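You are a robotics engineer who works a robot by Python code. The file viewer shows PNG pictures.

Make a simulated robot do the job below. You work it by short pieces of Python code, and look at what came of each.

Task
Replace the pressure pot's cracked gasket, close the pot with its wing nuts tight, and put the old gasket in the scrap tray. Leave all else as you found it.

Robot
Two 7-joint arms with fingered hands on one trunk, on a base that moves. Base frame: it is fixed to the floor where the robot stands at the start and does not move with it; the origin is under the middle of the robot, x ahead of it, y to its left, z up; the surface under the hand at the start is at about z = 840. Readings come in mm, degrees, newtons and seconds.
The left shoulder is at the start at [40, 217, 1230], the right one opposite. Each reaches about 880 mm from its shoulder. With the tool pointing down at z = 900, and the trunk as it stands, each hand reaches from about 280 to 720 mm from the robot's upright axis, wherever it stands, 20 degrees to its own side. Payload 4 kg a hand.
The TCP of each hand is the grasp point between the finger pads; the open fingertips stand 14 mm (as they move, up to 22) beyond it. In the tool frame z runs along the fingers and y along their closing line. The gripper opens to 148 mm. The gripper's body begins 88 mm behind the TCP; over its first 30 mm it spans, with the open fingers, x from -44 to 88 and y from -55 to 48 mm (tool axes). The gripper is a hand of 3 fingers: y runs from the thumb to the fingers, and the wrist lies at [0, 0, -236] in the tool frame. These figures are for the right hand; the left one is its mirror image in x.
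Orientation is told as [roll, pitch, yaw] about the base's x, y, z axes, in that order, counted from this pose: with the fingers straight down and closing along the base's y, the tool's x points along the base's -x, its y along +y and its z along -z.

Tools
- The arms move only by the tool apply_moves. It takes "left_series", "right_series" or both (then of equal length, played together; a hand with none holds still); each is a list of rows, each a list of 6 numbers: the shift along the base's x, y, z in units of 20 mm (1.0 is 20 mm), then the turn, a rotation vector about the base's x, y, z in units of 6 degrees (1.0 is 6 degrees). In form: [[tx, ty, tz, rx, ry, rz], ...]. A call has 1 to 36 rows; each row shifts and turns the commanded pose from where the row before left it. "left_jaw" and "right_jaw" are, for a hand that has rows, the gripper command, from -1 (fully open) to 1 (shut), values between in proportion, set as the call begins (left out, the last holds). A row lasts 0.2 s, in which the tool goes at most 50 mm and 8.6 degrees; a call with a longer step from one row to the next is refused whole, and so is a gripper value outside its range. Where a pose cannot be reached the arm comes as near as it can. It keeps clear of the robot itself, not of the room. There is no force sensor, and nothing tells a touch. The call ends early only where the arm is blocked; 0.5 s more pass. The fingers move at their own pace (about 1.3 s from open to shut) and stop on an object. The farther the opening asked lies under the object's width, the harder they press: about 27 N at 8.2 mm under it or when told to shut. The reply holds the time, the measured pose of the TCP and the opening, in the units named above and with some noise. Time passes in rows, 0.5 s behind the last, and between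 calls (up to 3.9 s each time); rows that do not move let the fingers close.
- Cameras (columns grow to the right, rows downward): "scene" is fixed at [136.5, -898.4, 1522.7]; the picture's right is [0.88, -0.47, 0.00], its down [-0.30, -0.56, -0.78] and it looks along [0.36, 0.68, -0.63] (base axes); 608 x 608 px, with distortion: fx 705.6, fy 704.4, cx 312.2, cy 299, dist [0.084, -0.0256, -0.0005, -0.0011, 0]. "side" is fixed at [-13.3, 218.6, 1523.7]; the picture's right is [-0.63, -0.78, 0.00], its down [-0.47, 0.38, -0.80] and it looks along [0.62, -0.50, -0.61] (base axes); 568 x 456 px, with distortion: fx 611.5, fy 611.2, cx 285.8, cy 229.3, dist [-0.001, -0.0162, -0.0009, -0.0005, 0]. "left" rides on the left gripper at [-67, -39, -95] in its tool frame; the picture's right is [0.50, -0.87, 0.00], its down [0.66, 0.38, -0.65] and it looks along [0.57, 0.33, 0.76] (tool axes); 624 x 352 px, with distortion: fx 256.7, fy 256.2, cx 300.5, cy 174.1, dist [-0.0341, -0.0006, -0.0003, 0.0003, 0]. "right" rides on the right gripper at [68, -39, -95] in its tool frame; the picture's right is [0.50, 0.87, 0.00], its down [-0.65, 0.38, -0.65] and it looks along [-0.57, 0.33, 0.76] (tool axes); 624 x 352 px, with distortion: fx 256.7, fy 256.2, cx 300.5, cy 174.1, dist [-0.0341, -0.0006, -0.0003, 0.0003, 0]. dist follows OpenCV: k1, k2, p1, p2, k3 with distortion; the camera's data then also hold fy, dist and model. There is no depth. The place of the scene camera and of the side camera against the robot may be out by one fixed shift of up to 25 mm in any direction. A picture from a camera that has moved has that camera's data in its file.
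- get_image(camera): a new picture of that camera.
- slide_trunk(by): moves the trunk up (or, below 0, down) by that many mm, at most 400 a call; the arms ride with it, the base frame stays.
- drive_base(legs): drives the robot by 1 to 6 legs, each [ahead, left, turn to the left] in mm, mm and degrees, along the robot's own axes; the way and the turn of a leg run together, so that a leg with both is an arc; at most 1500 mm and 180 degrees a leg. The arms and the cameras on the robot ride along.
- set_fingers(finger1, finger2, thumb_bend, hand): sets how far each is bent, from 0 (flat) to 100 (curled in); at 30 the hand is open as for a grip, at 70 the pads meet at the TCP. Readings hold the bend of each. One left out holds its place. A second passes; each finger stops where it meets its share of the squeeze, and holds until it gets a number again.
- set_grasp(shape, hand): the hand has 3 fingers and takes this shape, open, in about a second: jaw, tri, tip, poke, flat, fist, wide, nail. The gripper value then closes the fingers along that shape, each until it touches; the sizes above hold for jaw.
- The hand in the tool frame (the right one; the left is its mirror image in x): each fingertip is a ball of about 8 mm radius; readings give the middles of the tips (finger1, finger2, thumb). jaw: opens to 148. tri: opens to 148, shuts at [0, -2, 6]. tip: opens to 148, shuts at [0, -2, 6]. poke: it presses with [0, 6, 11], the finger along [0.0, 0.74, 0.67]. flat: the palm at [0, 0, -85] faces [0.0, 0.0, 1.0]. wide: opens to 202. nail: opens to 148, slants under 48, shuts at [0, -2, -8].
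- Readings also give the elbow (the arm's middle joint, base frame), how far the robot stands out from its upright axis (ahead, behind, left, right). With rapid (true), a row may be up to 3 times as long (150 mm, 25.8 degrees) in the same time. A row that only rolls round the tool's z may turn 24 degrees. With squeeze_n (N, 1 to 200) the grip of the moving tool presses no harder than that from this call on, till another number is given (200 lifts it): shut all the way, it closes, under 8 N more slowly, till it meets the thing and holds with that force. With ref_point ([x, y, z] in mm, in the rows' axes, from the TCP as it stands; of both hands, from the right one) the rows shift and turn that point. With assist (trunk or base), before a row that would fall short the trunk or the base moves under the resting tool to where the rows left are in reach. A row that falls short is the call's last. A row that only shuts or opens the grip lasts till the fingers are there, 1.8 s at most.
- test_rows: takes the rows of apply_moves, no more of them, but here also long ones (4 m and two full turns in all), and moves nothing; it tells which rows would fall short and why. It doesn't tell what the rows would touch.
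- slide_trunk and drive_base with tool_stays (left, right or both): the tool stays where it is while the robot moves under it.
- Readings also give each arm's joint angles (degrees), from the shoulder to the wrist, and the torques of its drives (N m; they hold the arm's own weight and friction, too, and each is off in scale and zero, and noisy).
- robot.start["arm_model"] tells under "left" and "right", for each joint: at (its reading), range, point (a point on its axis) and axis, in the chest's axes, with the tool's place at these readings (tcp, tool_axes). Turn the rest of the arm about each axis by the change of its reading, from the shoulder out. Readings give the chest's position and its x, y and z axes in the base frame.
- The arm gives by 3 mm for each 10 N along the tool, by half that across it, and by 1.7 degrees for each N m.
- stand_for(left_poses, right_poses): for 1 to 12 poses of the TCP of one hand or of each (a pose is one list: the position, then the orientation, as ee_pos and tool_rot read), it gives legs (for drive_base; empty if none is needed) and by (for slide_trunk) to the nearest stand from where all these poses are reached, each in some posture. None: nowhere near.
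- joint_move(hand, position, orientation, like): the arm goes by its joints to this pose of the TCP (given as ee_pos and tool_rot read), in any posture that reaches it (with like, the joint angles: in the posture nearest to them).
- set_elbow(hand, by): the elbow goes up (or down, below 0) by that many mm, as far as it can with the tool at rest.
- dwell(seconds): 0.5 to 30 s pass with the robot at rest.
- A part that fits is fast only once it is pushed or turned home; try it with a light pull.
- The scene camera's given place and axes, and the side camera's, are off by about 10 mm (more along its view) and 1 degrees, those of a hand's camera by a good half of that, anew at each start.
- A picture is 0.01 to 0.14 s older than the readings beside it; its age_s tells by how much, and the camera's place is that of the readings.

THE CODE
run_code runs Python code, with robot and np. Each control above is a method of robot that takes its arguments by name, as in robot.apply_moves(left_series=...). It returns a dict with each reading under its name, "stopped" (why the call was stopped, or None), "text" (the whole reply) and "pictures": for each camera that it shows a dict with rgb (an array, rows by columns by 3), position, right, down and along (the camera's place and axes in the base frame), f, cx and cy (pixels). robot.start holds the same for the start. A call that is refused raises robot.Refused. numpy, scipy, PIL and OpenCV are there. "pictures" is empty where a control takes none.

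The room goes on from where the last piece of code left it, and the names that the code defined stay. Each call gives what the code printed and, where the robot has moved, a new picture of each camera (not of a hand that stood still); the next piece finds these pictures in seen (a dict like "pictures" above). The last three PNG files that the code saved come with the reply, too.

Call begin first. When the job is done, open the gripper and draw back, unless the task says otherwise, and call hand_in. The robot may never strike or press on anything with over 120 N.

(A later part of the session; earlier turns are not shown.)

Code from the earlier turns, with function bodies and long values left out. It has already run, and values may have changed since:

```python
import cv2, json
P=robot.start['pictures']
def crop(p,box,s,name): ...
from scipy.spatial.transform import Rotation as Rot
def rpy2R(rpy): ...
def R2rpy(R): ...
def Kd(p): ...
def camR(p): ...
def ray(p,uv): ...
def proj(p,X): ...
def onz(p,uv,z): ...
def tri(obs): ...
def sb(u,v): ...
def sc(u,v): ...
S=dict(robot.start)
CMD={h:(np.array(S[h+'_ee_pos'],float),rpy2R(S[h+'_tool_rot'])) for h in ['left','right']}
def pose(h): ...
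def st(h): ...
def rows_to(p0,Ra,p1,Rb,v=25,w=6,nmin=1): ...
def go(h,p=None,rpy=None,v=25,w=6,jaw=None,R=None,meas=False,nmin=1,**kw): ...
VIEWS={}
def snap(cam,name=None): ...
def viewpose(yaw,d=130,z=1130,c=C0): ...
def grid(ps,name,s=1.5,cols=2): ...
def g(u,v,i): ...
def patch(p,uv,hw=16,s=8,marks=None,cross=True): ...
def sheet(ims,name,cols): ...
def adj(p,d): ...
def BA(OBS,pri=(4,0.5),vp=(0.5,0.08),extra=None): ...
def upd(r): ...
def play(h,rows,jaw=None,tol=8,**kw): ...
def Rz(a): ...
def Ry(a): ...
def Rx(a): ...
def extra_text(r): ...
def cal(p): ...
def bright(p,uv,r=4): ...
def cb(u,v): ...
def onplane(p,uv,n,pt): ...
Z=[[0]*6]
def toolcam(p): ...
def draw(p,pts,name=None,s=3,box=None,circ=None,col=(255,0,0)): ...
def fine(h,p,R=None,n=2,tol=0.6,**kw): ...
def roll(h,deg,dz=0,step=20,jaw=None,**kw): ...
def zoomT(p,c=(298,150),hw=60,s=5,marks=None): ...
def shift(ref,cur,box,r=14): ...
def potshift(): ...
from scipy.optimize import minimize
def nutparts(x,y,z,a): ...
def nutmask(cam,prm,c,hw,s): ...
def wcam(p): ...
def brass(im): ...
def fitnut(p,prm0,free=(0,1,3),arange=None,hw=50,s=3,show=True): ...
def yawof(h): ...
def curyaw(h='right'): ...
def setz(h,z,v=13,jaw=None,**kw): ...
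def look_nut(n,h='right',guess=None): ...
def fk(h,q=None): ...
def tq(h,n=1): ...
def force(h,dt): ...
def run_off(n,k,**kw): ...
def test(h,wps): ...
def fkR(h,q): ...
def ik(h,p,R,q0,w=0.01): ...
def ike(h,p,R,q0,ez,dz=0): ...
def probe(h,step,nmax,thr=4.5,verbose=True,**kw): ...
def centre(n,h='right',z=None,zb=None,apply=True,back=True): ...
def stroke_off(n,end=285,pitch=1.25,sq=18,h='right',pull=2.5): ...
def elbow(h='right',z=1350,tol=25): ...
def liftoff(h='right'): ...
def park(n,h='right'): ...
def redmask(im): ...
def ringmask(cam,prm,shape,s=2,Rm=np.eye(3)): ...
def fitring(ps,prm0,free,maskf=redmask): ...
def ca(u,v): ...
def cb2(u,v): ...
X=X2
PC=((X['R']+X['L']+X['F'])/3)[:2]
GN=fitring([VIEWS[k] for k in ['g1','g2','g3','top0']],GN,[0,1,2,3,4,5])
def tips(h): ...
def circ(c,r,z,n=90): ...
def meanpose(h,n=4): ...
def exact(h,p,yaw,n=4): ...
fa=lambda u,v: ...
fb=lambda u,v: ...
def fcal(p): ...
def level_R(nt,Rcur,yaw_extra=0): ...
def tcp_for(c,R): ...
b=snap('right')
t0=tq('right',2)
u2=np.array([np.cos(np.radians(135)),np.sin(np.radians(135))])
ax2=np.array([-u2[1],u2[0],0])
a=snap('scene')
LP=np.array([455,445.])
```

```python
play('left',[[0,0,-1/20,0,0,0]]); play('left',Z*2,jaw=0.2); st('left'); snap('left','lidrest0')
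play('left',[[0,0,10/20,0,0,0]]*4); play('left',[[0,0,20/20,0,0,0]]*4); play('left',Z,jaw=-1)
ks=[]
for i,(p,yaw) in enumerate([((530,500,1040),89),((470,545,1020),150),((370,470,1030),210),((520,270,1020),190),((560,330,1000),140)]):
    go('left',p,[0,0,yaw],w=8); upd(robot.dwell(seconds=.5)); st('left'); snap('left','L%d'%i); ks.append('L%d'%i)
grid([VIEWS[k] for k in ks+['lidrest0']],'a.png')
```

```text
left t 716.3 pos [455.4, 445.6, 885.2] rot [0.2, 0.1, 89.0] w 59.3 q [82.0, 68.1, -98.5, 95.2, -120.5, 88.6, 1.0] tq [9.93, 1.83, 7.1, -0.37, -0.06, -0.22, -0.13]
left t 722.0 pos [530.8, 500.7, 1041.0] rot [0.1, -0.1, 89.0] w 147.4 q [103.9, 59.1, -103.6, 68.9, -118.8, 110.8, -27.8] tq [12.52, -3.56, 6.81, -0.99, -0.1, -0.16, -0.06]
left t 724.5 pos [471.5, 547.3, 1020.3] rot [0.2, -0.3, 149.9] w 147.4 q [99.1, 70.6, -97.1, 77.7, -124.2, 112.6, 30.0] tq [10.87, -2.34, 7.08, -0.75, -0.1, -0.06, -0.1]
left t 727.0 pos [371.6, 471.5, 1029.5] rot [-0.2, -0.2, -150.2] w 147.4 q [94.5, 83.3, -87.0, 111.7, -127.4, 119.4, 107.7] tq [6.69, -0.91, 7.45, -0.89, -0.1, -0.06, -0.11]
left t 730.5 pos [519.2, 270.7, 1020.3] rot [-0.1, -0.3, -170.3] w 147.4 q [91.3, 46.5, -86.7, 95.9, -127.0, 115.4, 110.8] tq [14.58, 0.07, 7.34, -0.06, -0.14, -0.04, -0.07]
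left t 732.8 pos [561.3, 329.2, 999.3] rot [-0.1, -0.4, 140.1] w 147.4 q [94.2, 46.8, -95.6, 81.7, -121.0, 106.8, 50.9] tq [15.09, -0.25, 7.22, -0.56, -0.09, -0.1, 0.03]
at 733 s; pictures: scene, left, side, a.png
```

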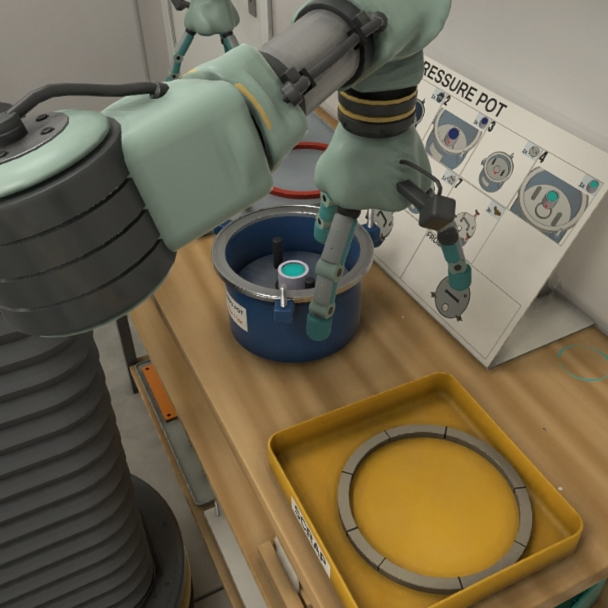

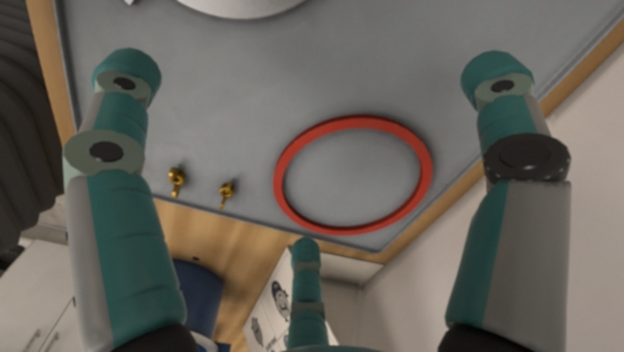

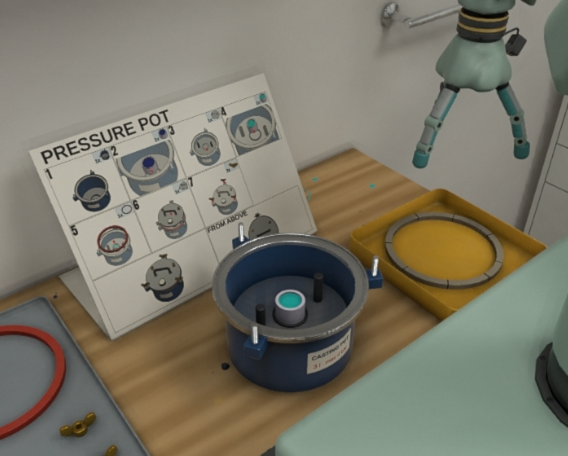

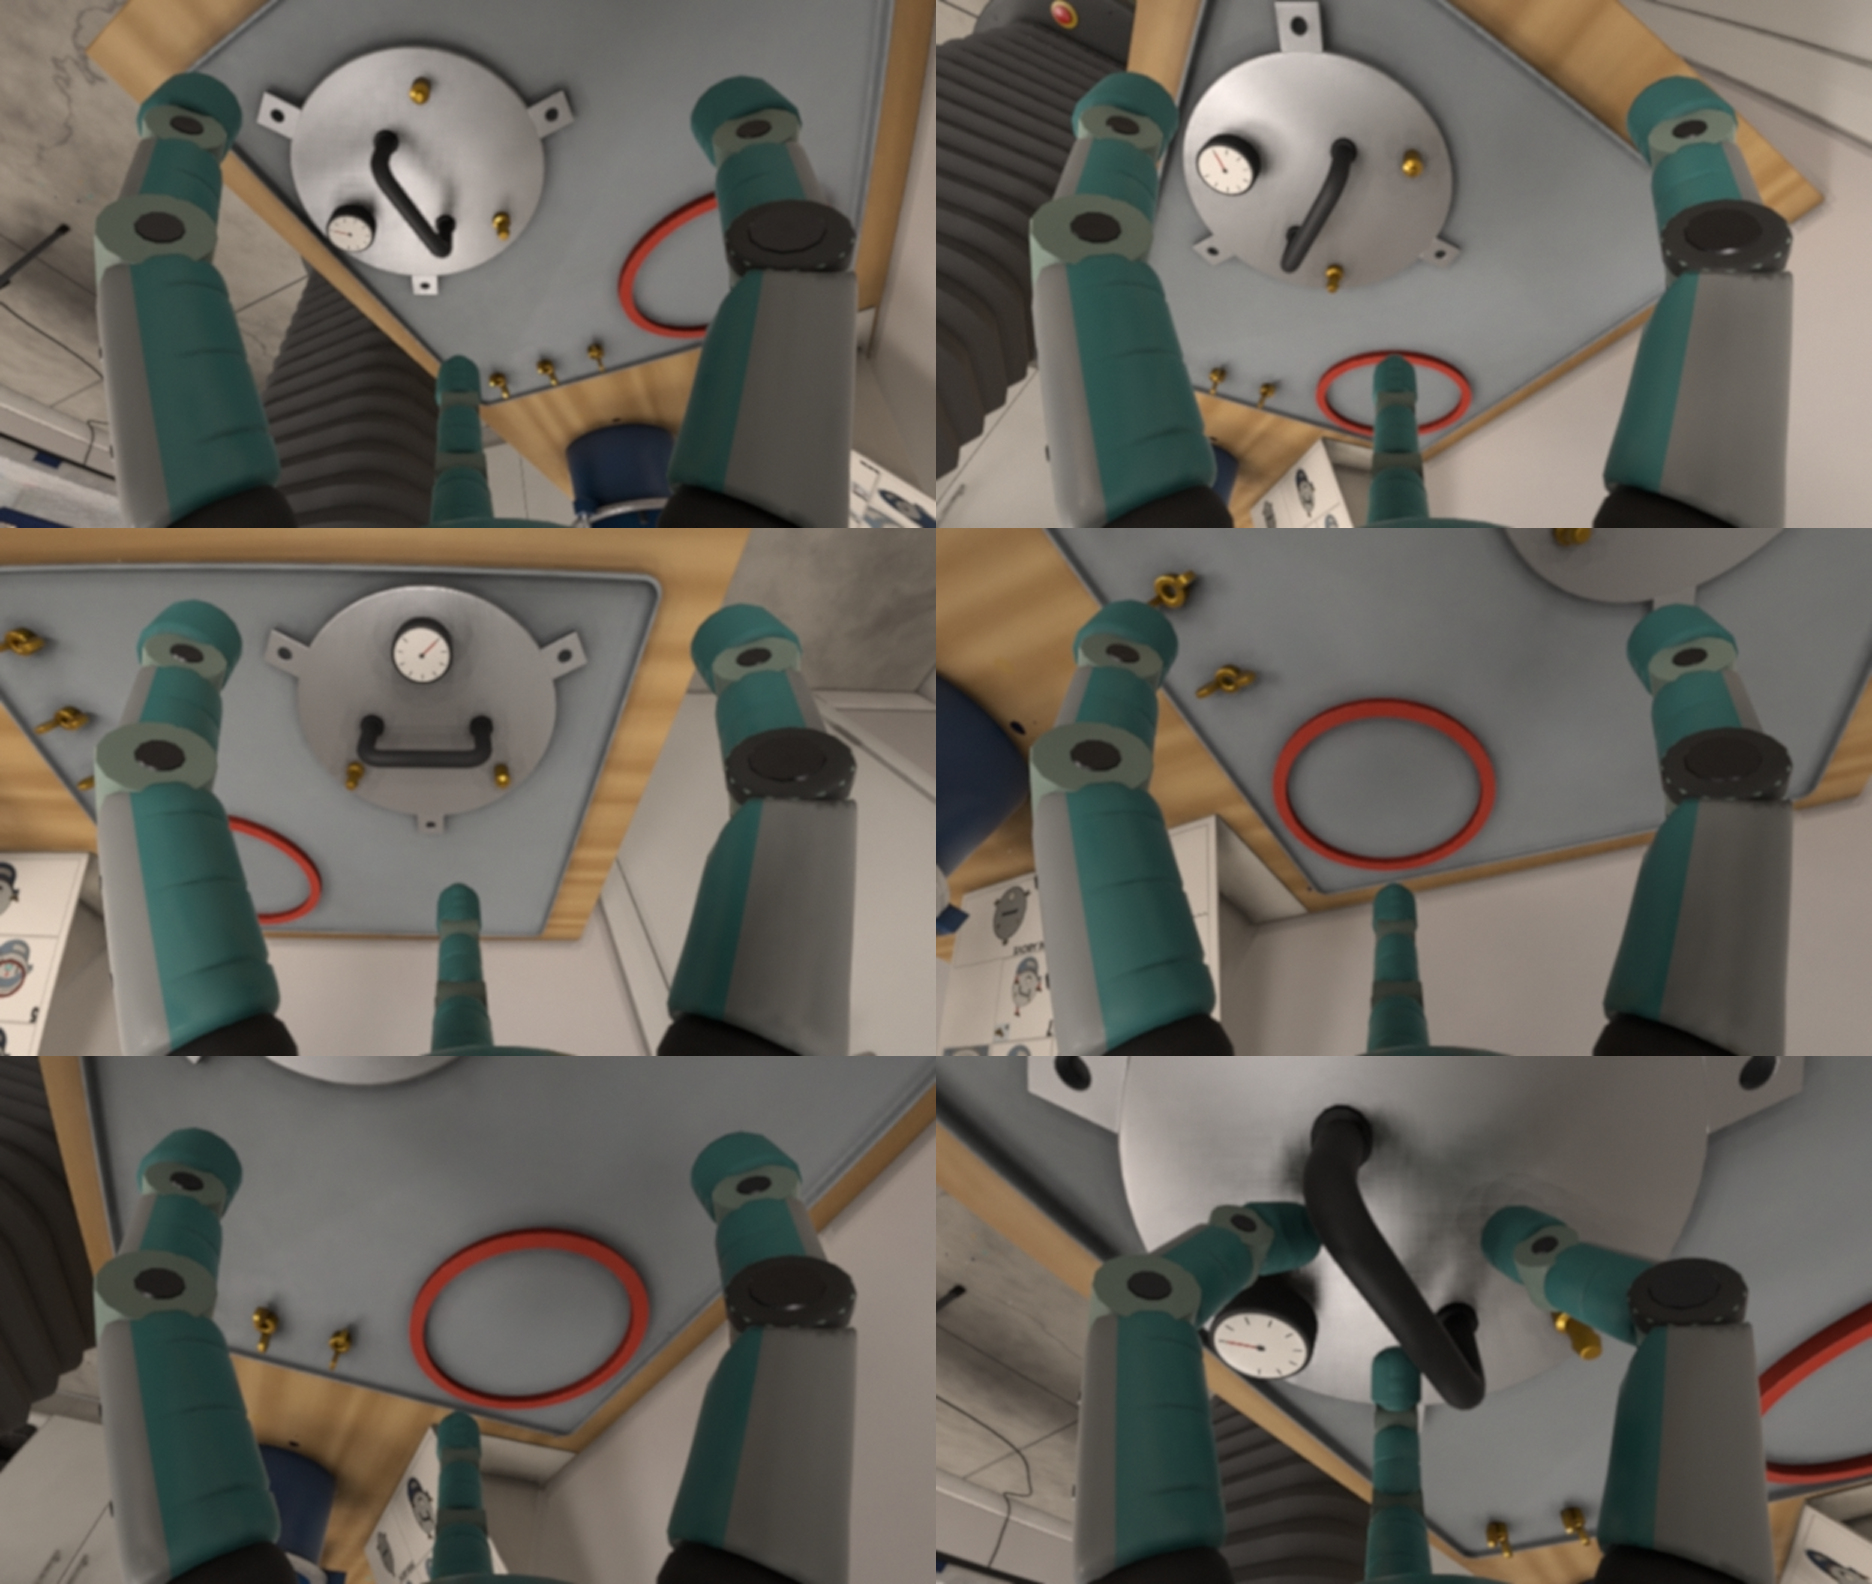

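```python
def g(u,v,i): return ((u-936*(i%2)+.5)/1.5-.5,(v-528*(i//2)+.5)/1.5-.5)
def dark(p,uv,r=5,fr=0.5):
    im=cv2.cvtColor(p['rgb'],cv2.COLOR_RGB2GRAY).astype(float)
    for it in range(2):
        u,v=int(round(uv[0])),int(round(uv[1])); v0=max(0,v-r); w=im[v0:v+r+1,u-r:u+r+1]; hi=np.percentile(w,85); w=np.clip(hi-fr*(hi-w.min())-w,0,None); w=np.minimum(w,w.max()*.5)
        yy,xx=np.mgrid[v0:v+r+1,u-r:u+r+1]; uv=((w*xx).sum()/w.sum(),(w*yy).sum()/w.sum())
    return uv
raw={'L0':dict(HL=g(277,115,0),HF=g(551,115,0),HR=g(425,285.5,0),LG=g(350.5,233.5,0)),'L1':dict(HL=g(1299,26,1),HR=g(1213,251,1),HF=g(1440,254,1),LG=g(1225,170.5,1)),
'L2':dict(HR=g(285,653,2),HL=g(565,655,2),HF=g(431,824,2),LG=g(422,656,2)),'lidrest0':dict(HL=g(1073,1073,5),HF=g(1757,1072,5),LG=g(1261,1348,5))}
OBL={k:{n:(dark(VIEWS[k],uv,r=(2 if n=='LG' else 7)) if not(k=='lidrest0' and n!='LG') else uv) for n,uv in raw[k].items()} for k in raw}
np.set_printoptions(precision=2)
def ex(d,Xs): return np.array([(np.linalg.norm(Xs[a]-Xs[b])-204.1)/.3 for a,b in[('HL','HF'),('HF','HR'),('HR','HL')]]+[(Xs[a][2]-852)/1. for a in('HL','HF','HR')])
DL,XL=BA(OBL,vp=(0.8,0.1),extra=ex); np.set_printoptions(precision=1)
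TCs=[toolcam(VIEWS[k]) for k in VIEWS if VIEWS[k].get('cam')=='left']
TCL=dict(TCs[0]); TCL['position']=np.mean([t['position'] for t in TCs],0)
TCL['right'],TCL['down'],TCL['along']=Rot.from_matrix([camR(t) for t in TCs]).mean().as_matrix(); print(TCL['position'])
print('lid centre',(XL['HL']+XL['HF']+XL['HR'])/3,np.degrees(np.arctan2(*(XL['HF']-(XL['HL']+XL['HR'])/2)[[1,0]])))
print(fitring([VIEWS[k] for k in ['L3','L4']],[670.7,203.1,844,102,90,10],[0,1,2]),GN)
print(proj(wcam(VIEWS['lidheld0']),[X['L'],X['F']]))
```

```text
L0 [ 0.05  0.26 -0.05  0.24  0.1  -0.8   0.06  0.1 ] [ 0.43  0.02  1.03 -0.04 -0.05  0.01]
L1 [-0.07 -0.04 -0.16  0.25 -0.19  0.3   0.33 -0.3 ] [-0.08  0.31 -0.02  0.06  0.03 -0.03]
L2 [-0.02  0.11 -0.1   0.03  0.07 -0.08  0.08 -0.12] [ 0.06 -0.17  0.14 -0.01 -0.01  0.01]
lidrest0 [-0.07 -0.12 -0.04 -0.07  0.06  0.23] [-0.51 -0.05 -1.21 -0.01  0.04  0.03]
d [-2.74  2.52 -1.46 -0.01  0.15  0.71] sd [1.23 1.08 0.8  0.19 0.27 0.36]
HF [578.33 444.15 851.55] [0.66 1.23 0.75]
HL [401.99 546.84 851.27] [0.97 0.74 0.76]
HR [400.98 342.77 853.01] [1.01 0.77 0.73]
LG [393.26 445.05 875.68] [0.67 0.75 0.76]
[-67.7 -35.5 -96.9]
lid centre [460.4 444.6 851.9] -0.21177699189435775
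[672.5 205.2 842.7 102.   90.   10. ] [670.7 203.1 845.4 101.2  90.4   7.7]
[[ 83.5  10.1]
 [545.8  13.8]]
at 733 s; pictures: none, as the robot has not moved
```

```python
GC=np.array([671.5,204.]); al=np.radians(160); u=np.array([np.cos(al),np.sin(al)]); GP=GC+100*u
upd(robot.set_grasp(shape='nail',hand='left')); play('left',Z,jaw=1-2*42/148); print(S['left_grip_width'],S['left_fingertips'])
go('left',[*GP,960],[0,0,70],w=8); elbow('left',1290)
go('left',[*GP,872],[0,0,70],v=15); print(exact('left',[*GP,872],70)); m=meanpose('left',3); print(m,S['left_elbow'])
pa=snap('left'); print(fitring([pa],[*GC,843.5,102,90,10],[0,1]))
play('left',[[0,0,(852-m[2])/4/20,0,0,0]]*4)
out=probe('left',-1.2,11,thr=3); pb=snap('left')
sheet([patch(pa,(302,160),90,5,cross=False),patch(pb,(302,160),90,5,cross=False)],'a.png',2)
```

```text
41.1 [[-24.6, 13.5, -8.5], [24.6, 14.1, -7.7], [-0.4, -29.6, -7.9]]
(array([-0.3, -1.1,  1.7]), array([-0.2,  0.1,  0.1]))
[576.5 237.8 872.7   0.   -0.2  69.9] [366.8, 378.2, 1239.4]
[669.  203.4 843.5 102.   90.   10. ]
[[850.7 850.8  -0.3  -0.1   0.3]
 [849.5 848.7   0.    0.4  -0.3]
 [848.3 847.1  -0.8  -0.2   0.7]
 [847.1 845.9   0.1  -0.3   0.3]
 [845.9 845.7   0.6   0.3  -0.6]
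 [844.7 843.3  -0.   -0.6   0. ]
 [843.5 842.8  -0.8   0.7   3.5]]
at 753 s; pictures: scene, left, side, a.png
```

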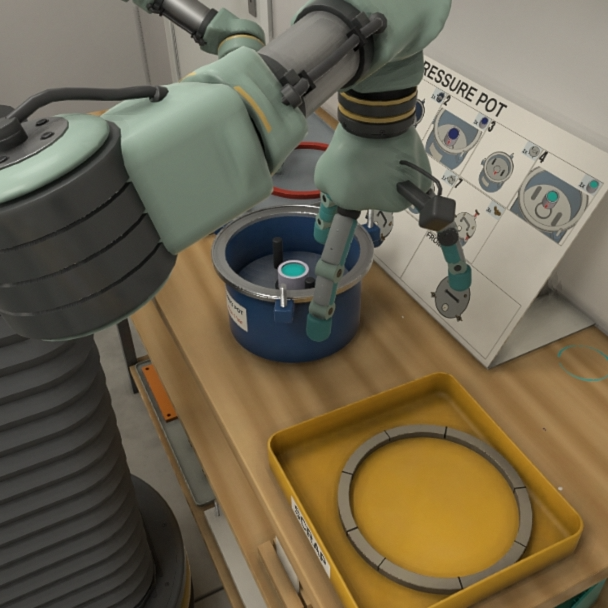

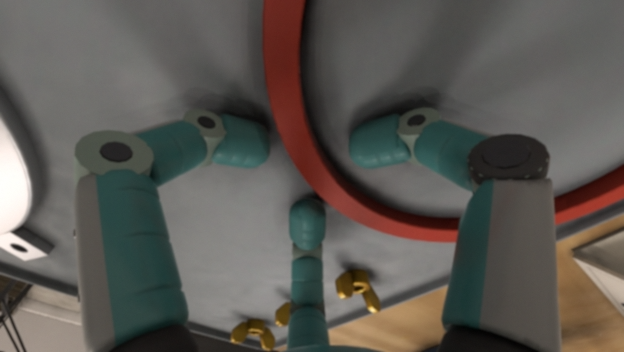

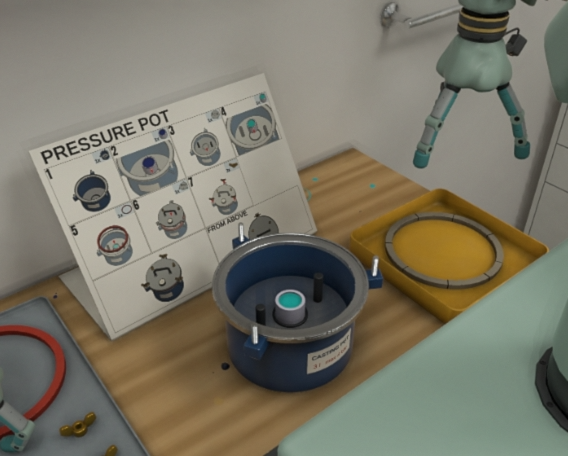

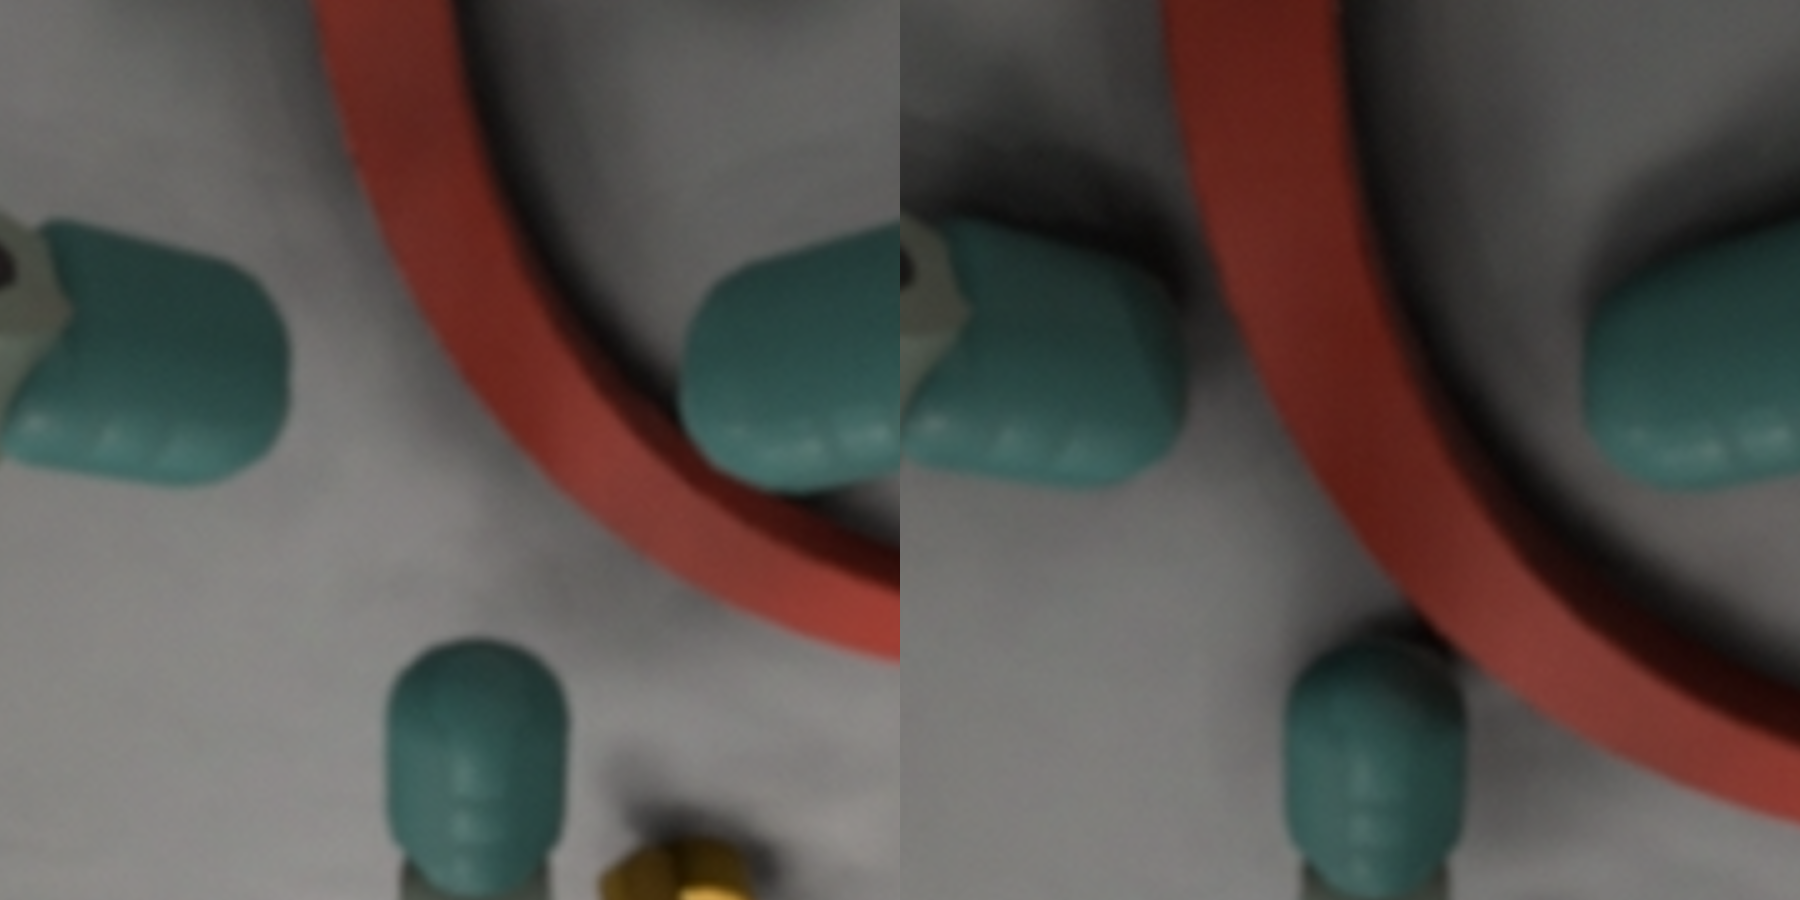

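```python
t0=tq('left',2)
play('left',Z,jaw=1,squeeze_n=6); play('left',Z*3); print(S['left_grip_width'],S['left_fingertips'],force('left',tq('left')-t0)); pa=snap('left')
play('left',Z*4,jaw=1,squeeze_n=18); print(S['left_grip_width'],S['left_fingertips'],force('left',tq('left')-t0)); pb=snap('left')
play('left',[[0,0,1.5/20,0,0,0]]*2); play('left',Z*4,jaw=1,squeeze_n=32); print(S['left_grip_width'],S['left_fingertips'],force('left',tq('left')-t0)); pc=snap('left')
go('right',[450,-130,1110],[0,0,25],w=8); st('right'); pr_=snap('right')
sheet([patch(p,(302,160),90,3.3,cross=False) for p in (pa,pb,pc)],'a.png',3)
```

```text
14.1 [[-12.1, 8.3, -8.4], [9.9, 5.8, -9.1], [0.2, -16.4, -8.8]] [ 1.6 -0.6 -2.3 -0. ]
12.5 [[-9.4, 8.2, -8.4], [6.8, 6.3, -10.3], [0.2, -16.4, -8.8]] [ 1.3 -0.5 -1.  -0. ]
11.5 [[-11.1, 5.2, -9.3], [4.0, 5.5, -10.0], [-0.3, -15.5, -8.8]] [ 0.7 -0.8 -4.3 -0.1]
right t 761.5 pos [450.0, -130.3, 1106.1] rot [-0.2, 0.3, 25.2] w 147.3 q [110.1, 32.8, -95.2, 108.6, -108.0, 110.0, 104.3] tq [20.08, -0.52, 5.36, -1.8, 0.07, -0.1, 0.02]
at 761 s; pictures: scene, right, left, side, a.png
```

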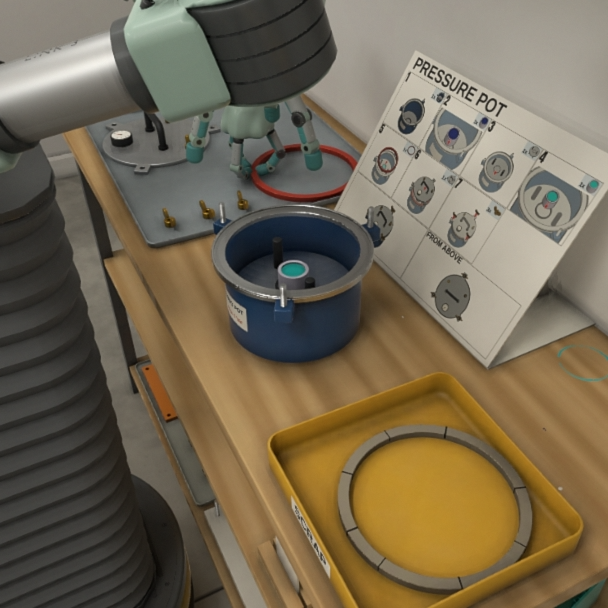

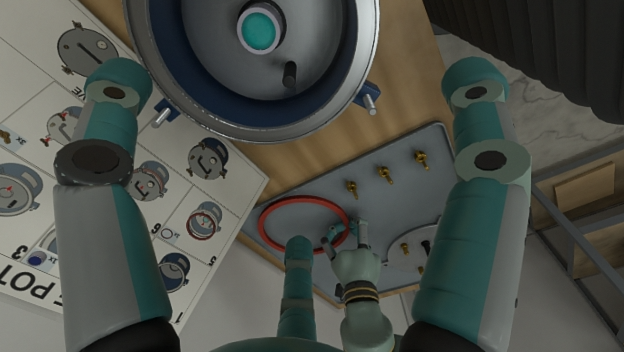

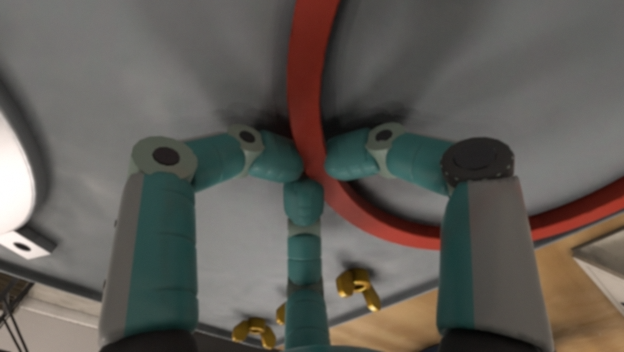

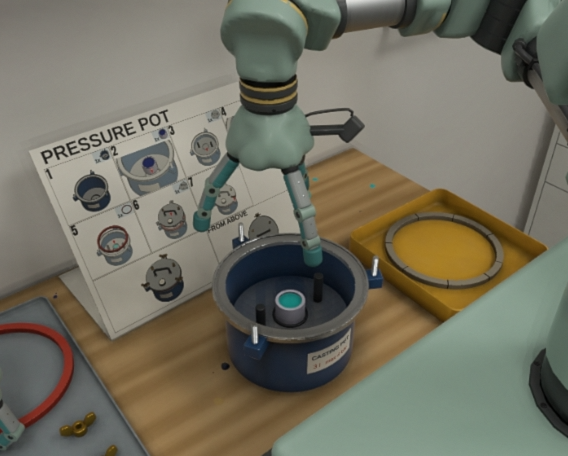

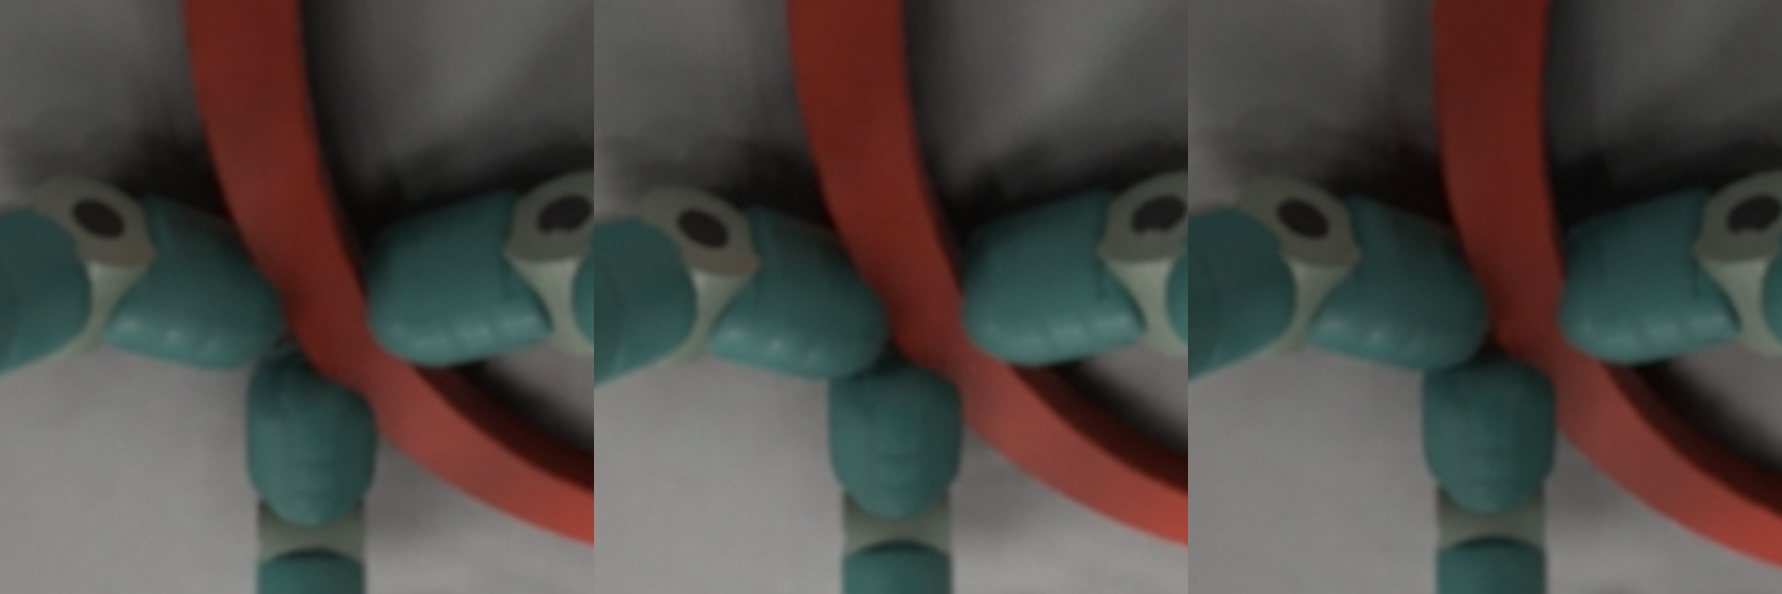

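```python
ax=np.array([-u[1],u[0],0]); ims=[]; 
for i in range(2):
    play('left',[[0,0,2/20,*(ax*0.6/6)]]*5); print(S['left_ee_pos'],S['left_grip_width'],S['left_fingertips']); 
    ims+=[patch(snap('left'),(340,160),150,2,cross=False),patch(snap('scene'),(295,160),75,4,cross=False),patch(snap('right'),(305,225),75,4,cross=False)]
upd(robot.dwell(seconds=5)); print(S['left_fingertips'])
a=snap('left','ringL');b=snap('scene','ringS');c=snap('right','ringR');d=snap('side','ringD')
ims+=[patch(a,(340,160),150,2,cross=False),patch(b,(295,160),75,4,cross=False),patch(c,(305,225),75,4,cross=False)]
sheet(ims,'a.png',3)
```

```text
[577.3, 239.4, 856.3] 10.5 [[-11.1, 5.2, -9.3], [4.8, 5.8, -11.1], [-0.3, -15.5, -8.8]]
[576.8, 238.0, 865.7] 10.6 [[-11.6, 4.7, -8.6], [5.7, 4.4, -9.6], [-0.3, -15.5, -8.8]]
[[-10.3, 4.8, -8.9], [5.7, 4.4, -9.6], [-0.3, -15.5, -8.8]]
at 770 s; pictures: scene, left, side, a.png
```

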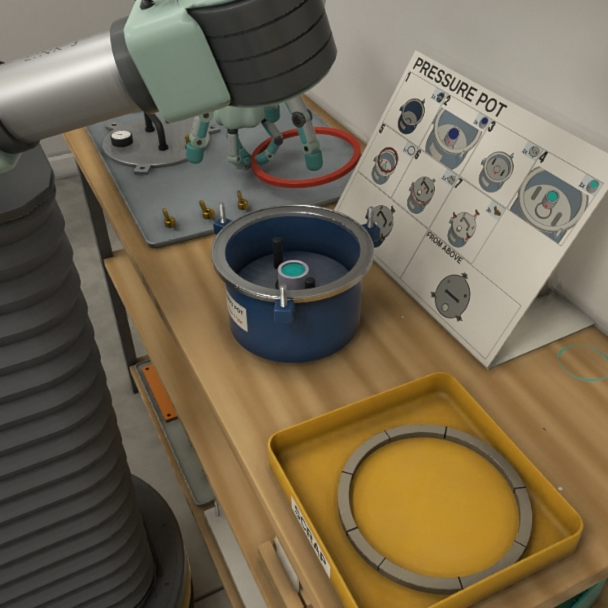

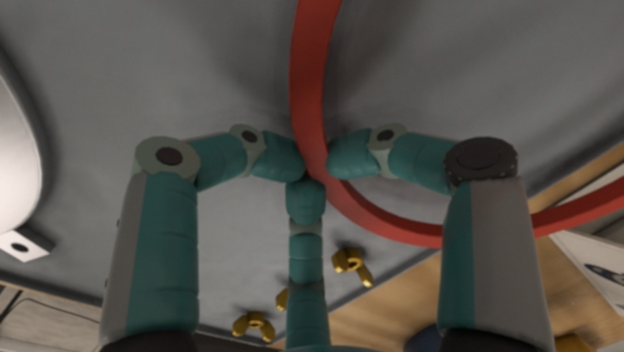

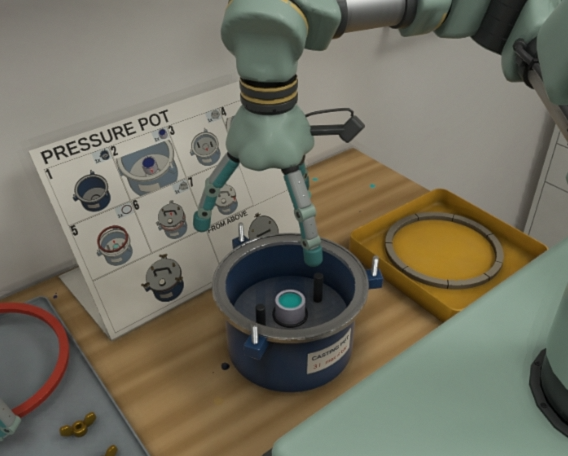

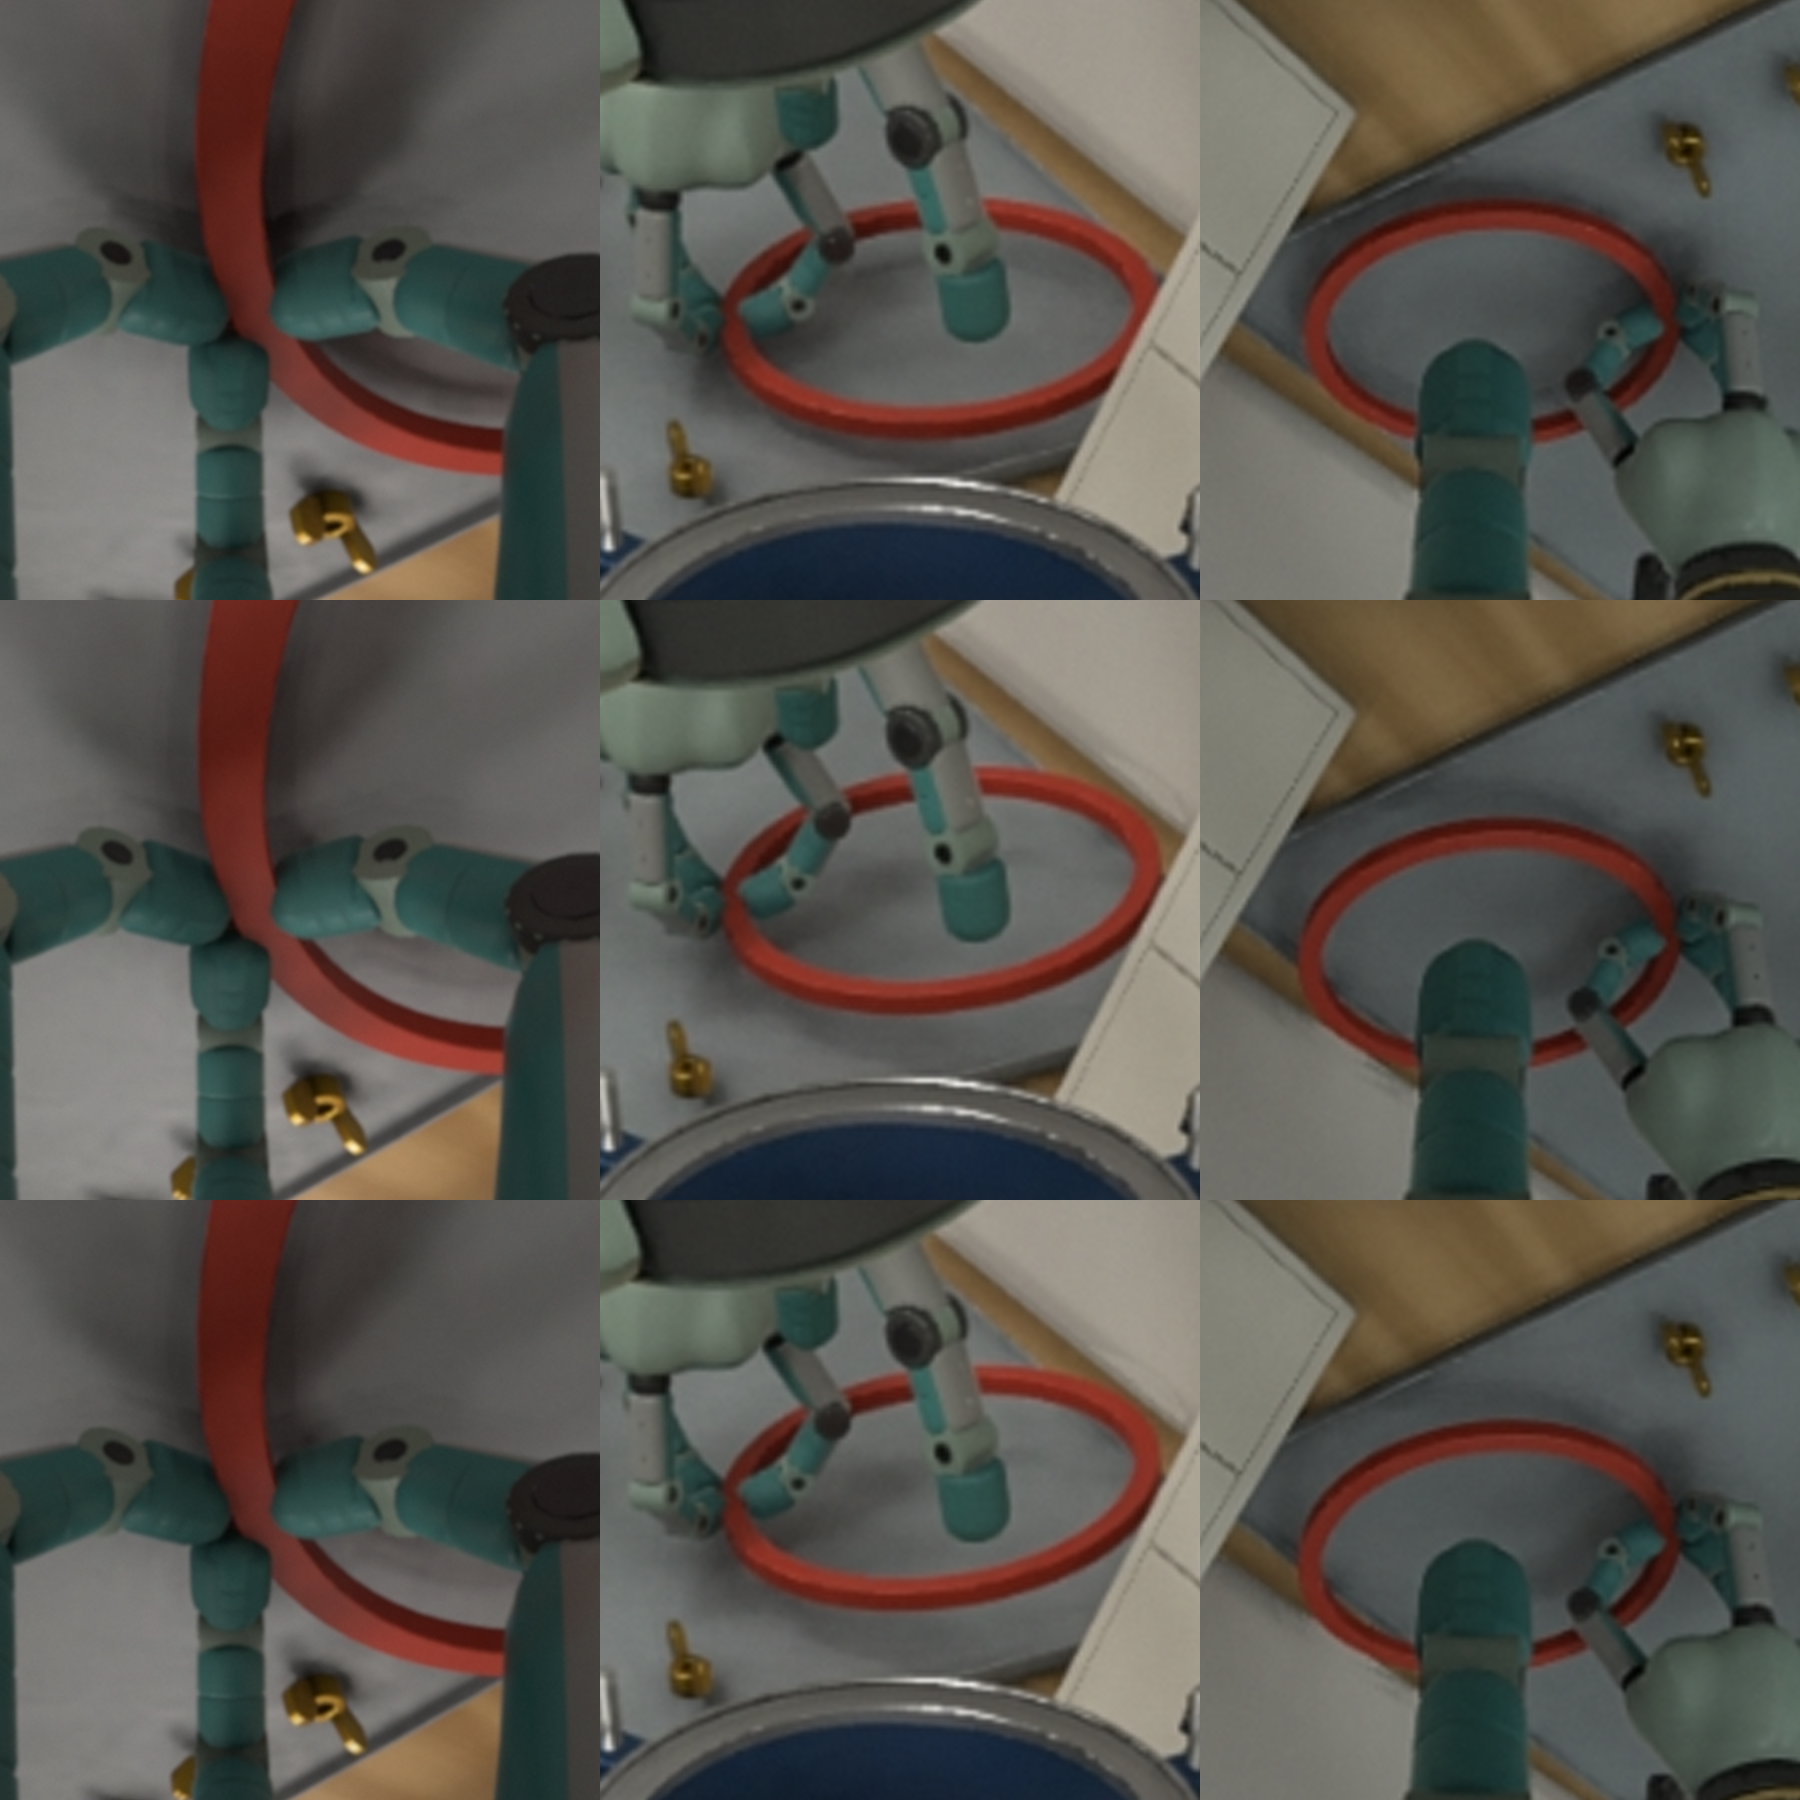

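```python
def anycam(p): return wcam(p) if p['cam'] in('left','right') else fcal(p)
def fitring5(ps,prm0,free=(0,1,2,3,4),s=3,name=None):
    data=[]
    for p in ps:
        im=cv2.resize(p['rgb'],None,fx=s,fy=s,interpolation=cv2.INTER_CUBIC); f=im.astype(float)+1
        red=(f[...,0]>1.75*f[...,1])&(f[...,0]>1.75*f[...,2])&(f[...,0]>35)&(f[...,2]>0.55*f[...,1])
        W=np.where(red,1.,-1.); W[(f[...,1]>1.15*f[...,0])]=0
        data.append((anycam(p),W/max(red.sum(),1)**.5,p['rgb'].shape,im))
    prm0=np.array(prm0,float); free=list(free)
    def M(c,q,sh): return ringmask(c,[*q[:3],102,90,10],sh,s,Rx(q[3])@Ry(q[4]))
    def cost(v):
        q=prm0.copy(); q[free]=v; return -sum(W[M(c,q,sh)].sum() for c,W,sh,_ in data)
    v0=prm0[free]
    for it in range(2):
        o=minimize(cost,v0,method='Nelder-Mead',options=dict(initial_simplex=np.vstack([v0,v0+np.diag(np.array([4,4,4,2,2])[free])*(1 if it==0 else .4)]),xatol=.1,fatol=.05,maxfev=220)); v0=o.x
    q=prm0.copy(); q[free]=o.x
    if name:
        ims=[]
        for c,W,sh,im in data:
            m=M(c,q,sh); cs,_=cv2.findContours(m.astype(np.uint8),cv2.RETR_LIST,cv2.CHAIN_APPROX_NONE); im=im.copy(); cv2.drawContours(im,cs,-1,(0,255,0),1)
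            ys,xs=np.nonzero(m); cx,cy=(xs.min()+xs.max())/2,(ys.min()+ys.max())/2; hw=max(xs.max()-xs.min(),ys.max()-ys.min())/2+30
            ims.append(cv2.warpAffine(im,np.array([[2*hw/640,0,cx-hw],[0,2*hw/640,cy-hw]]),(640,640),flags=cv2.INTER_AREA|cv2.WARP_INVERSE_MAP))
        sheet(ims,name,min(3,len(ims)))
    return q
q=fitring5([VIEWS[k] for k in['ringL','ringR','ringS']],[673,212,874,-1,-4],name='a.png'); print(q)
pt,Rt=VIEWS['ringL']['tool']; RCt=Rt.T@(q[:3]-pt); nt=Rt.T@(Rx(q[3])@Ry(q[4]))[:,2]; print(RCt,nt*100)
go('right',[460,-330,1130],[0,0,60],w=8); go('right',[480,-420,1070],R=Rx(20)@rpy2R([0,0,60]),w=8)
Rg=level_R(nt,Rt,10); print(R2rpy(Rg))
print(test('left',[(tcp_for([640,210,1025],Rg),Rg),(tcp_for([*PC,1025],Rg),Rg),(tcp_for([*PC,965],Rg),Rg)]))
go('left',CMD['left'][0]+[-20,0,150],v=12); go('left',tcp_for([520,100,1025],Rg),R=Rg,v=15,w=2); st('left'); print(S['left_elbow'])
```

```text
[678.6 201.9 881.5  -2.2  -3.9]
[  -1.1 -109.1   -4.5] [  -1.2   -2.6 -100. ]
[-1.5 -0.7 80. ]
every row is in reach
left fingertips at the last pose, as now bent (base frame): [[359.0, -144.0, 966.0], [356.0, -160.0, 966.0], [378.0, -158.0, 966.0]]
left t 781.3 pos [413.3, 116.7, 1015.8] rot [-1.4, -0.8, 80.0] w 9.9 q [114.7, 29.4, -116.9, 121.1, -102.6, 80.0, 52.1] tq [13.54, -0.55, 6.82, -1.9, -0.19, -0.11, -0.11]
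[346.0, 374.3, 1353.3]
at 781 s; pictures: scene, right, left, side, a.png
```

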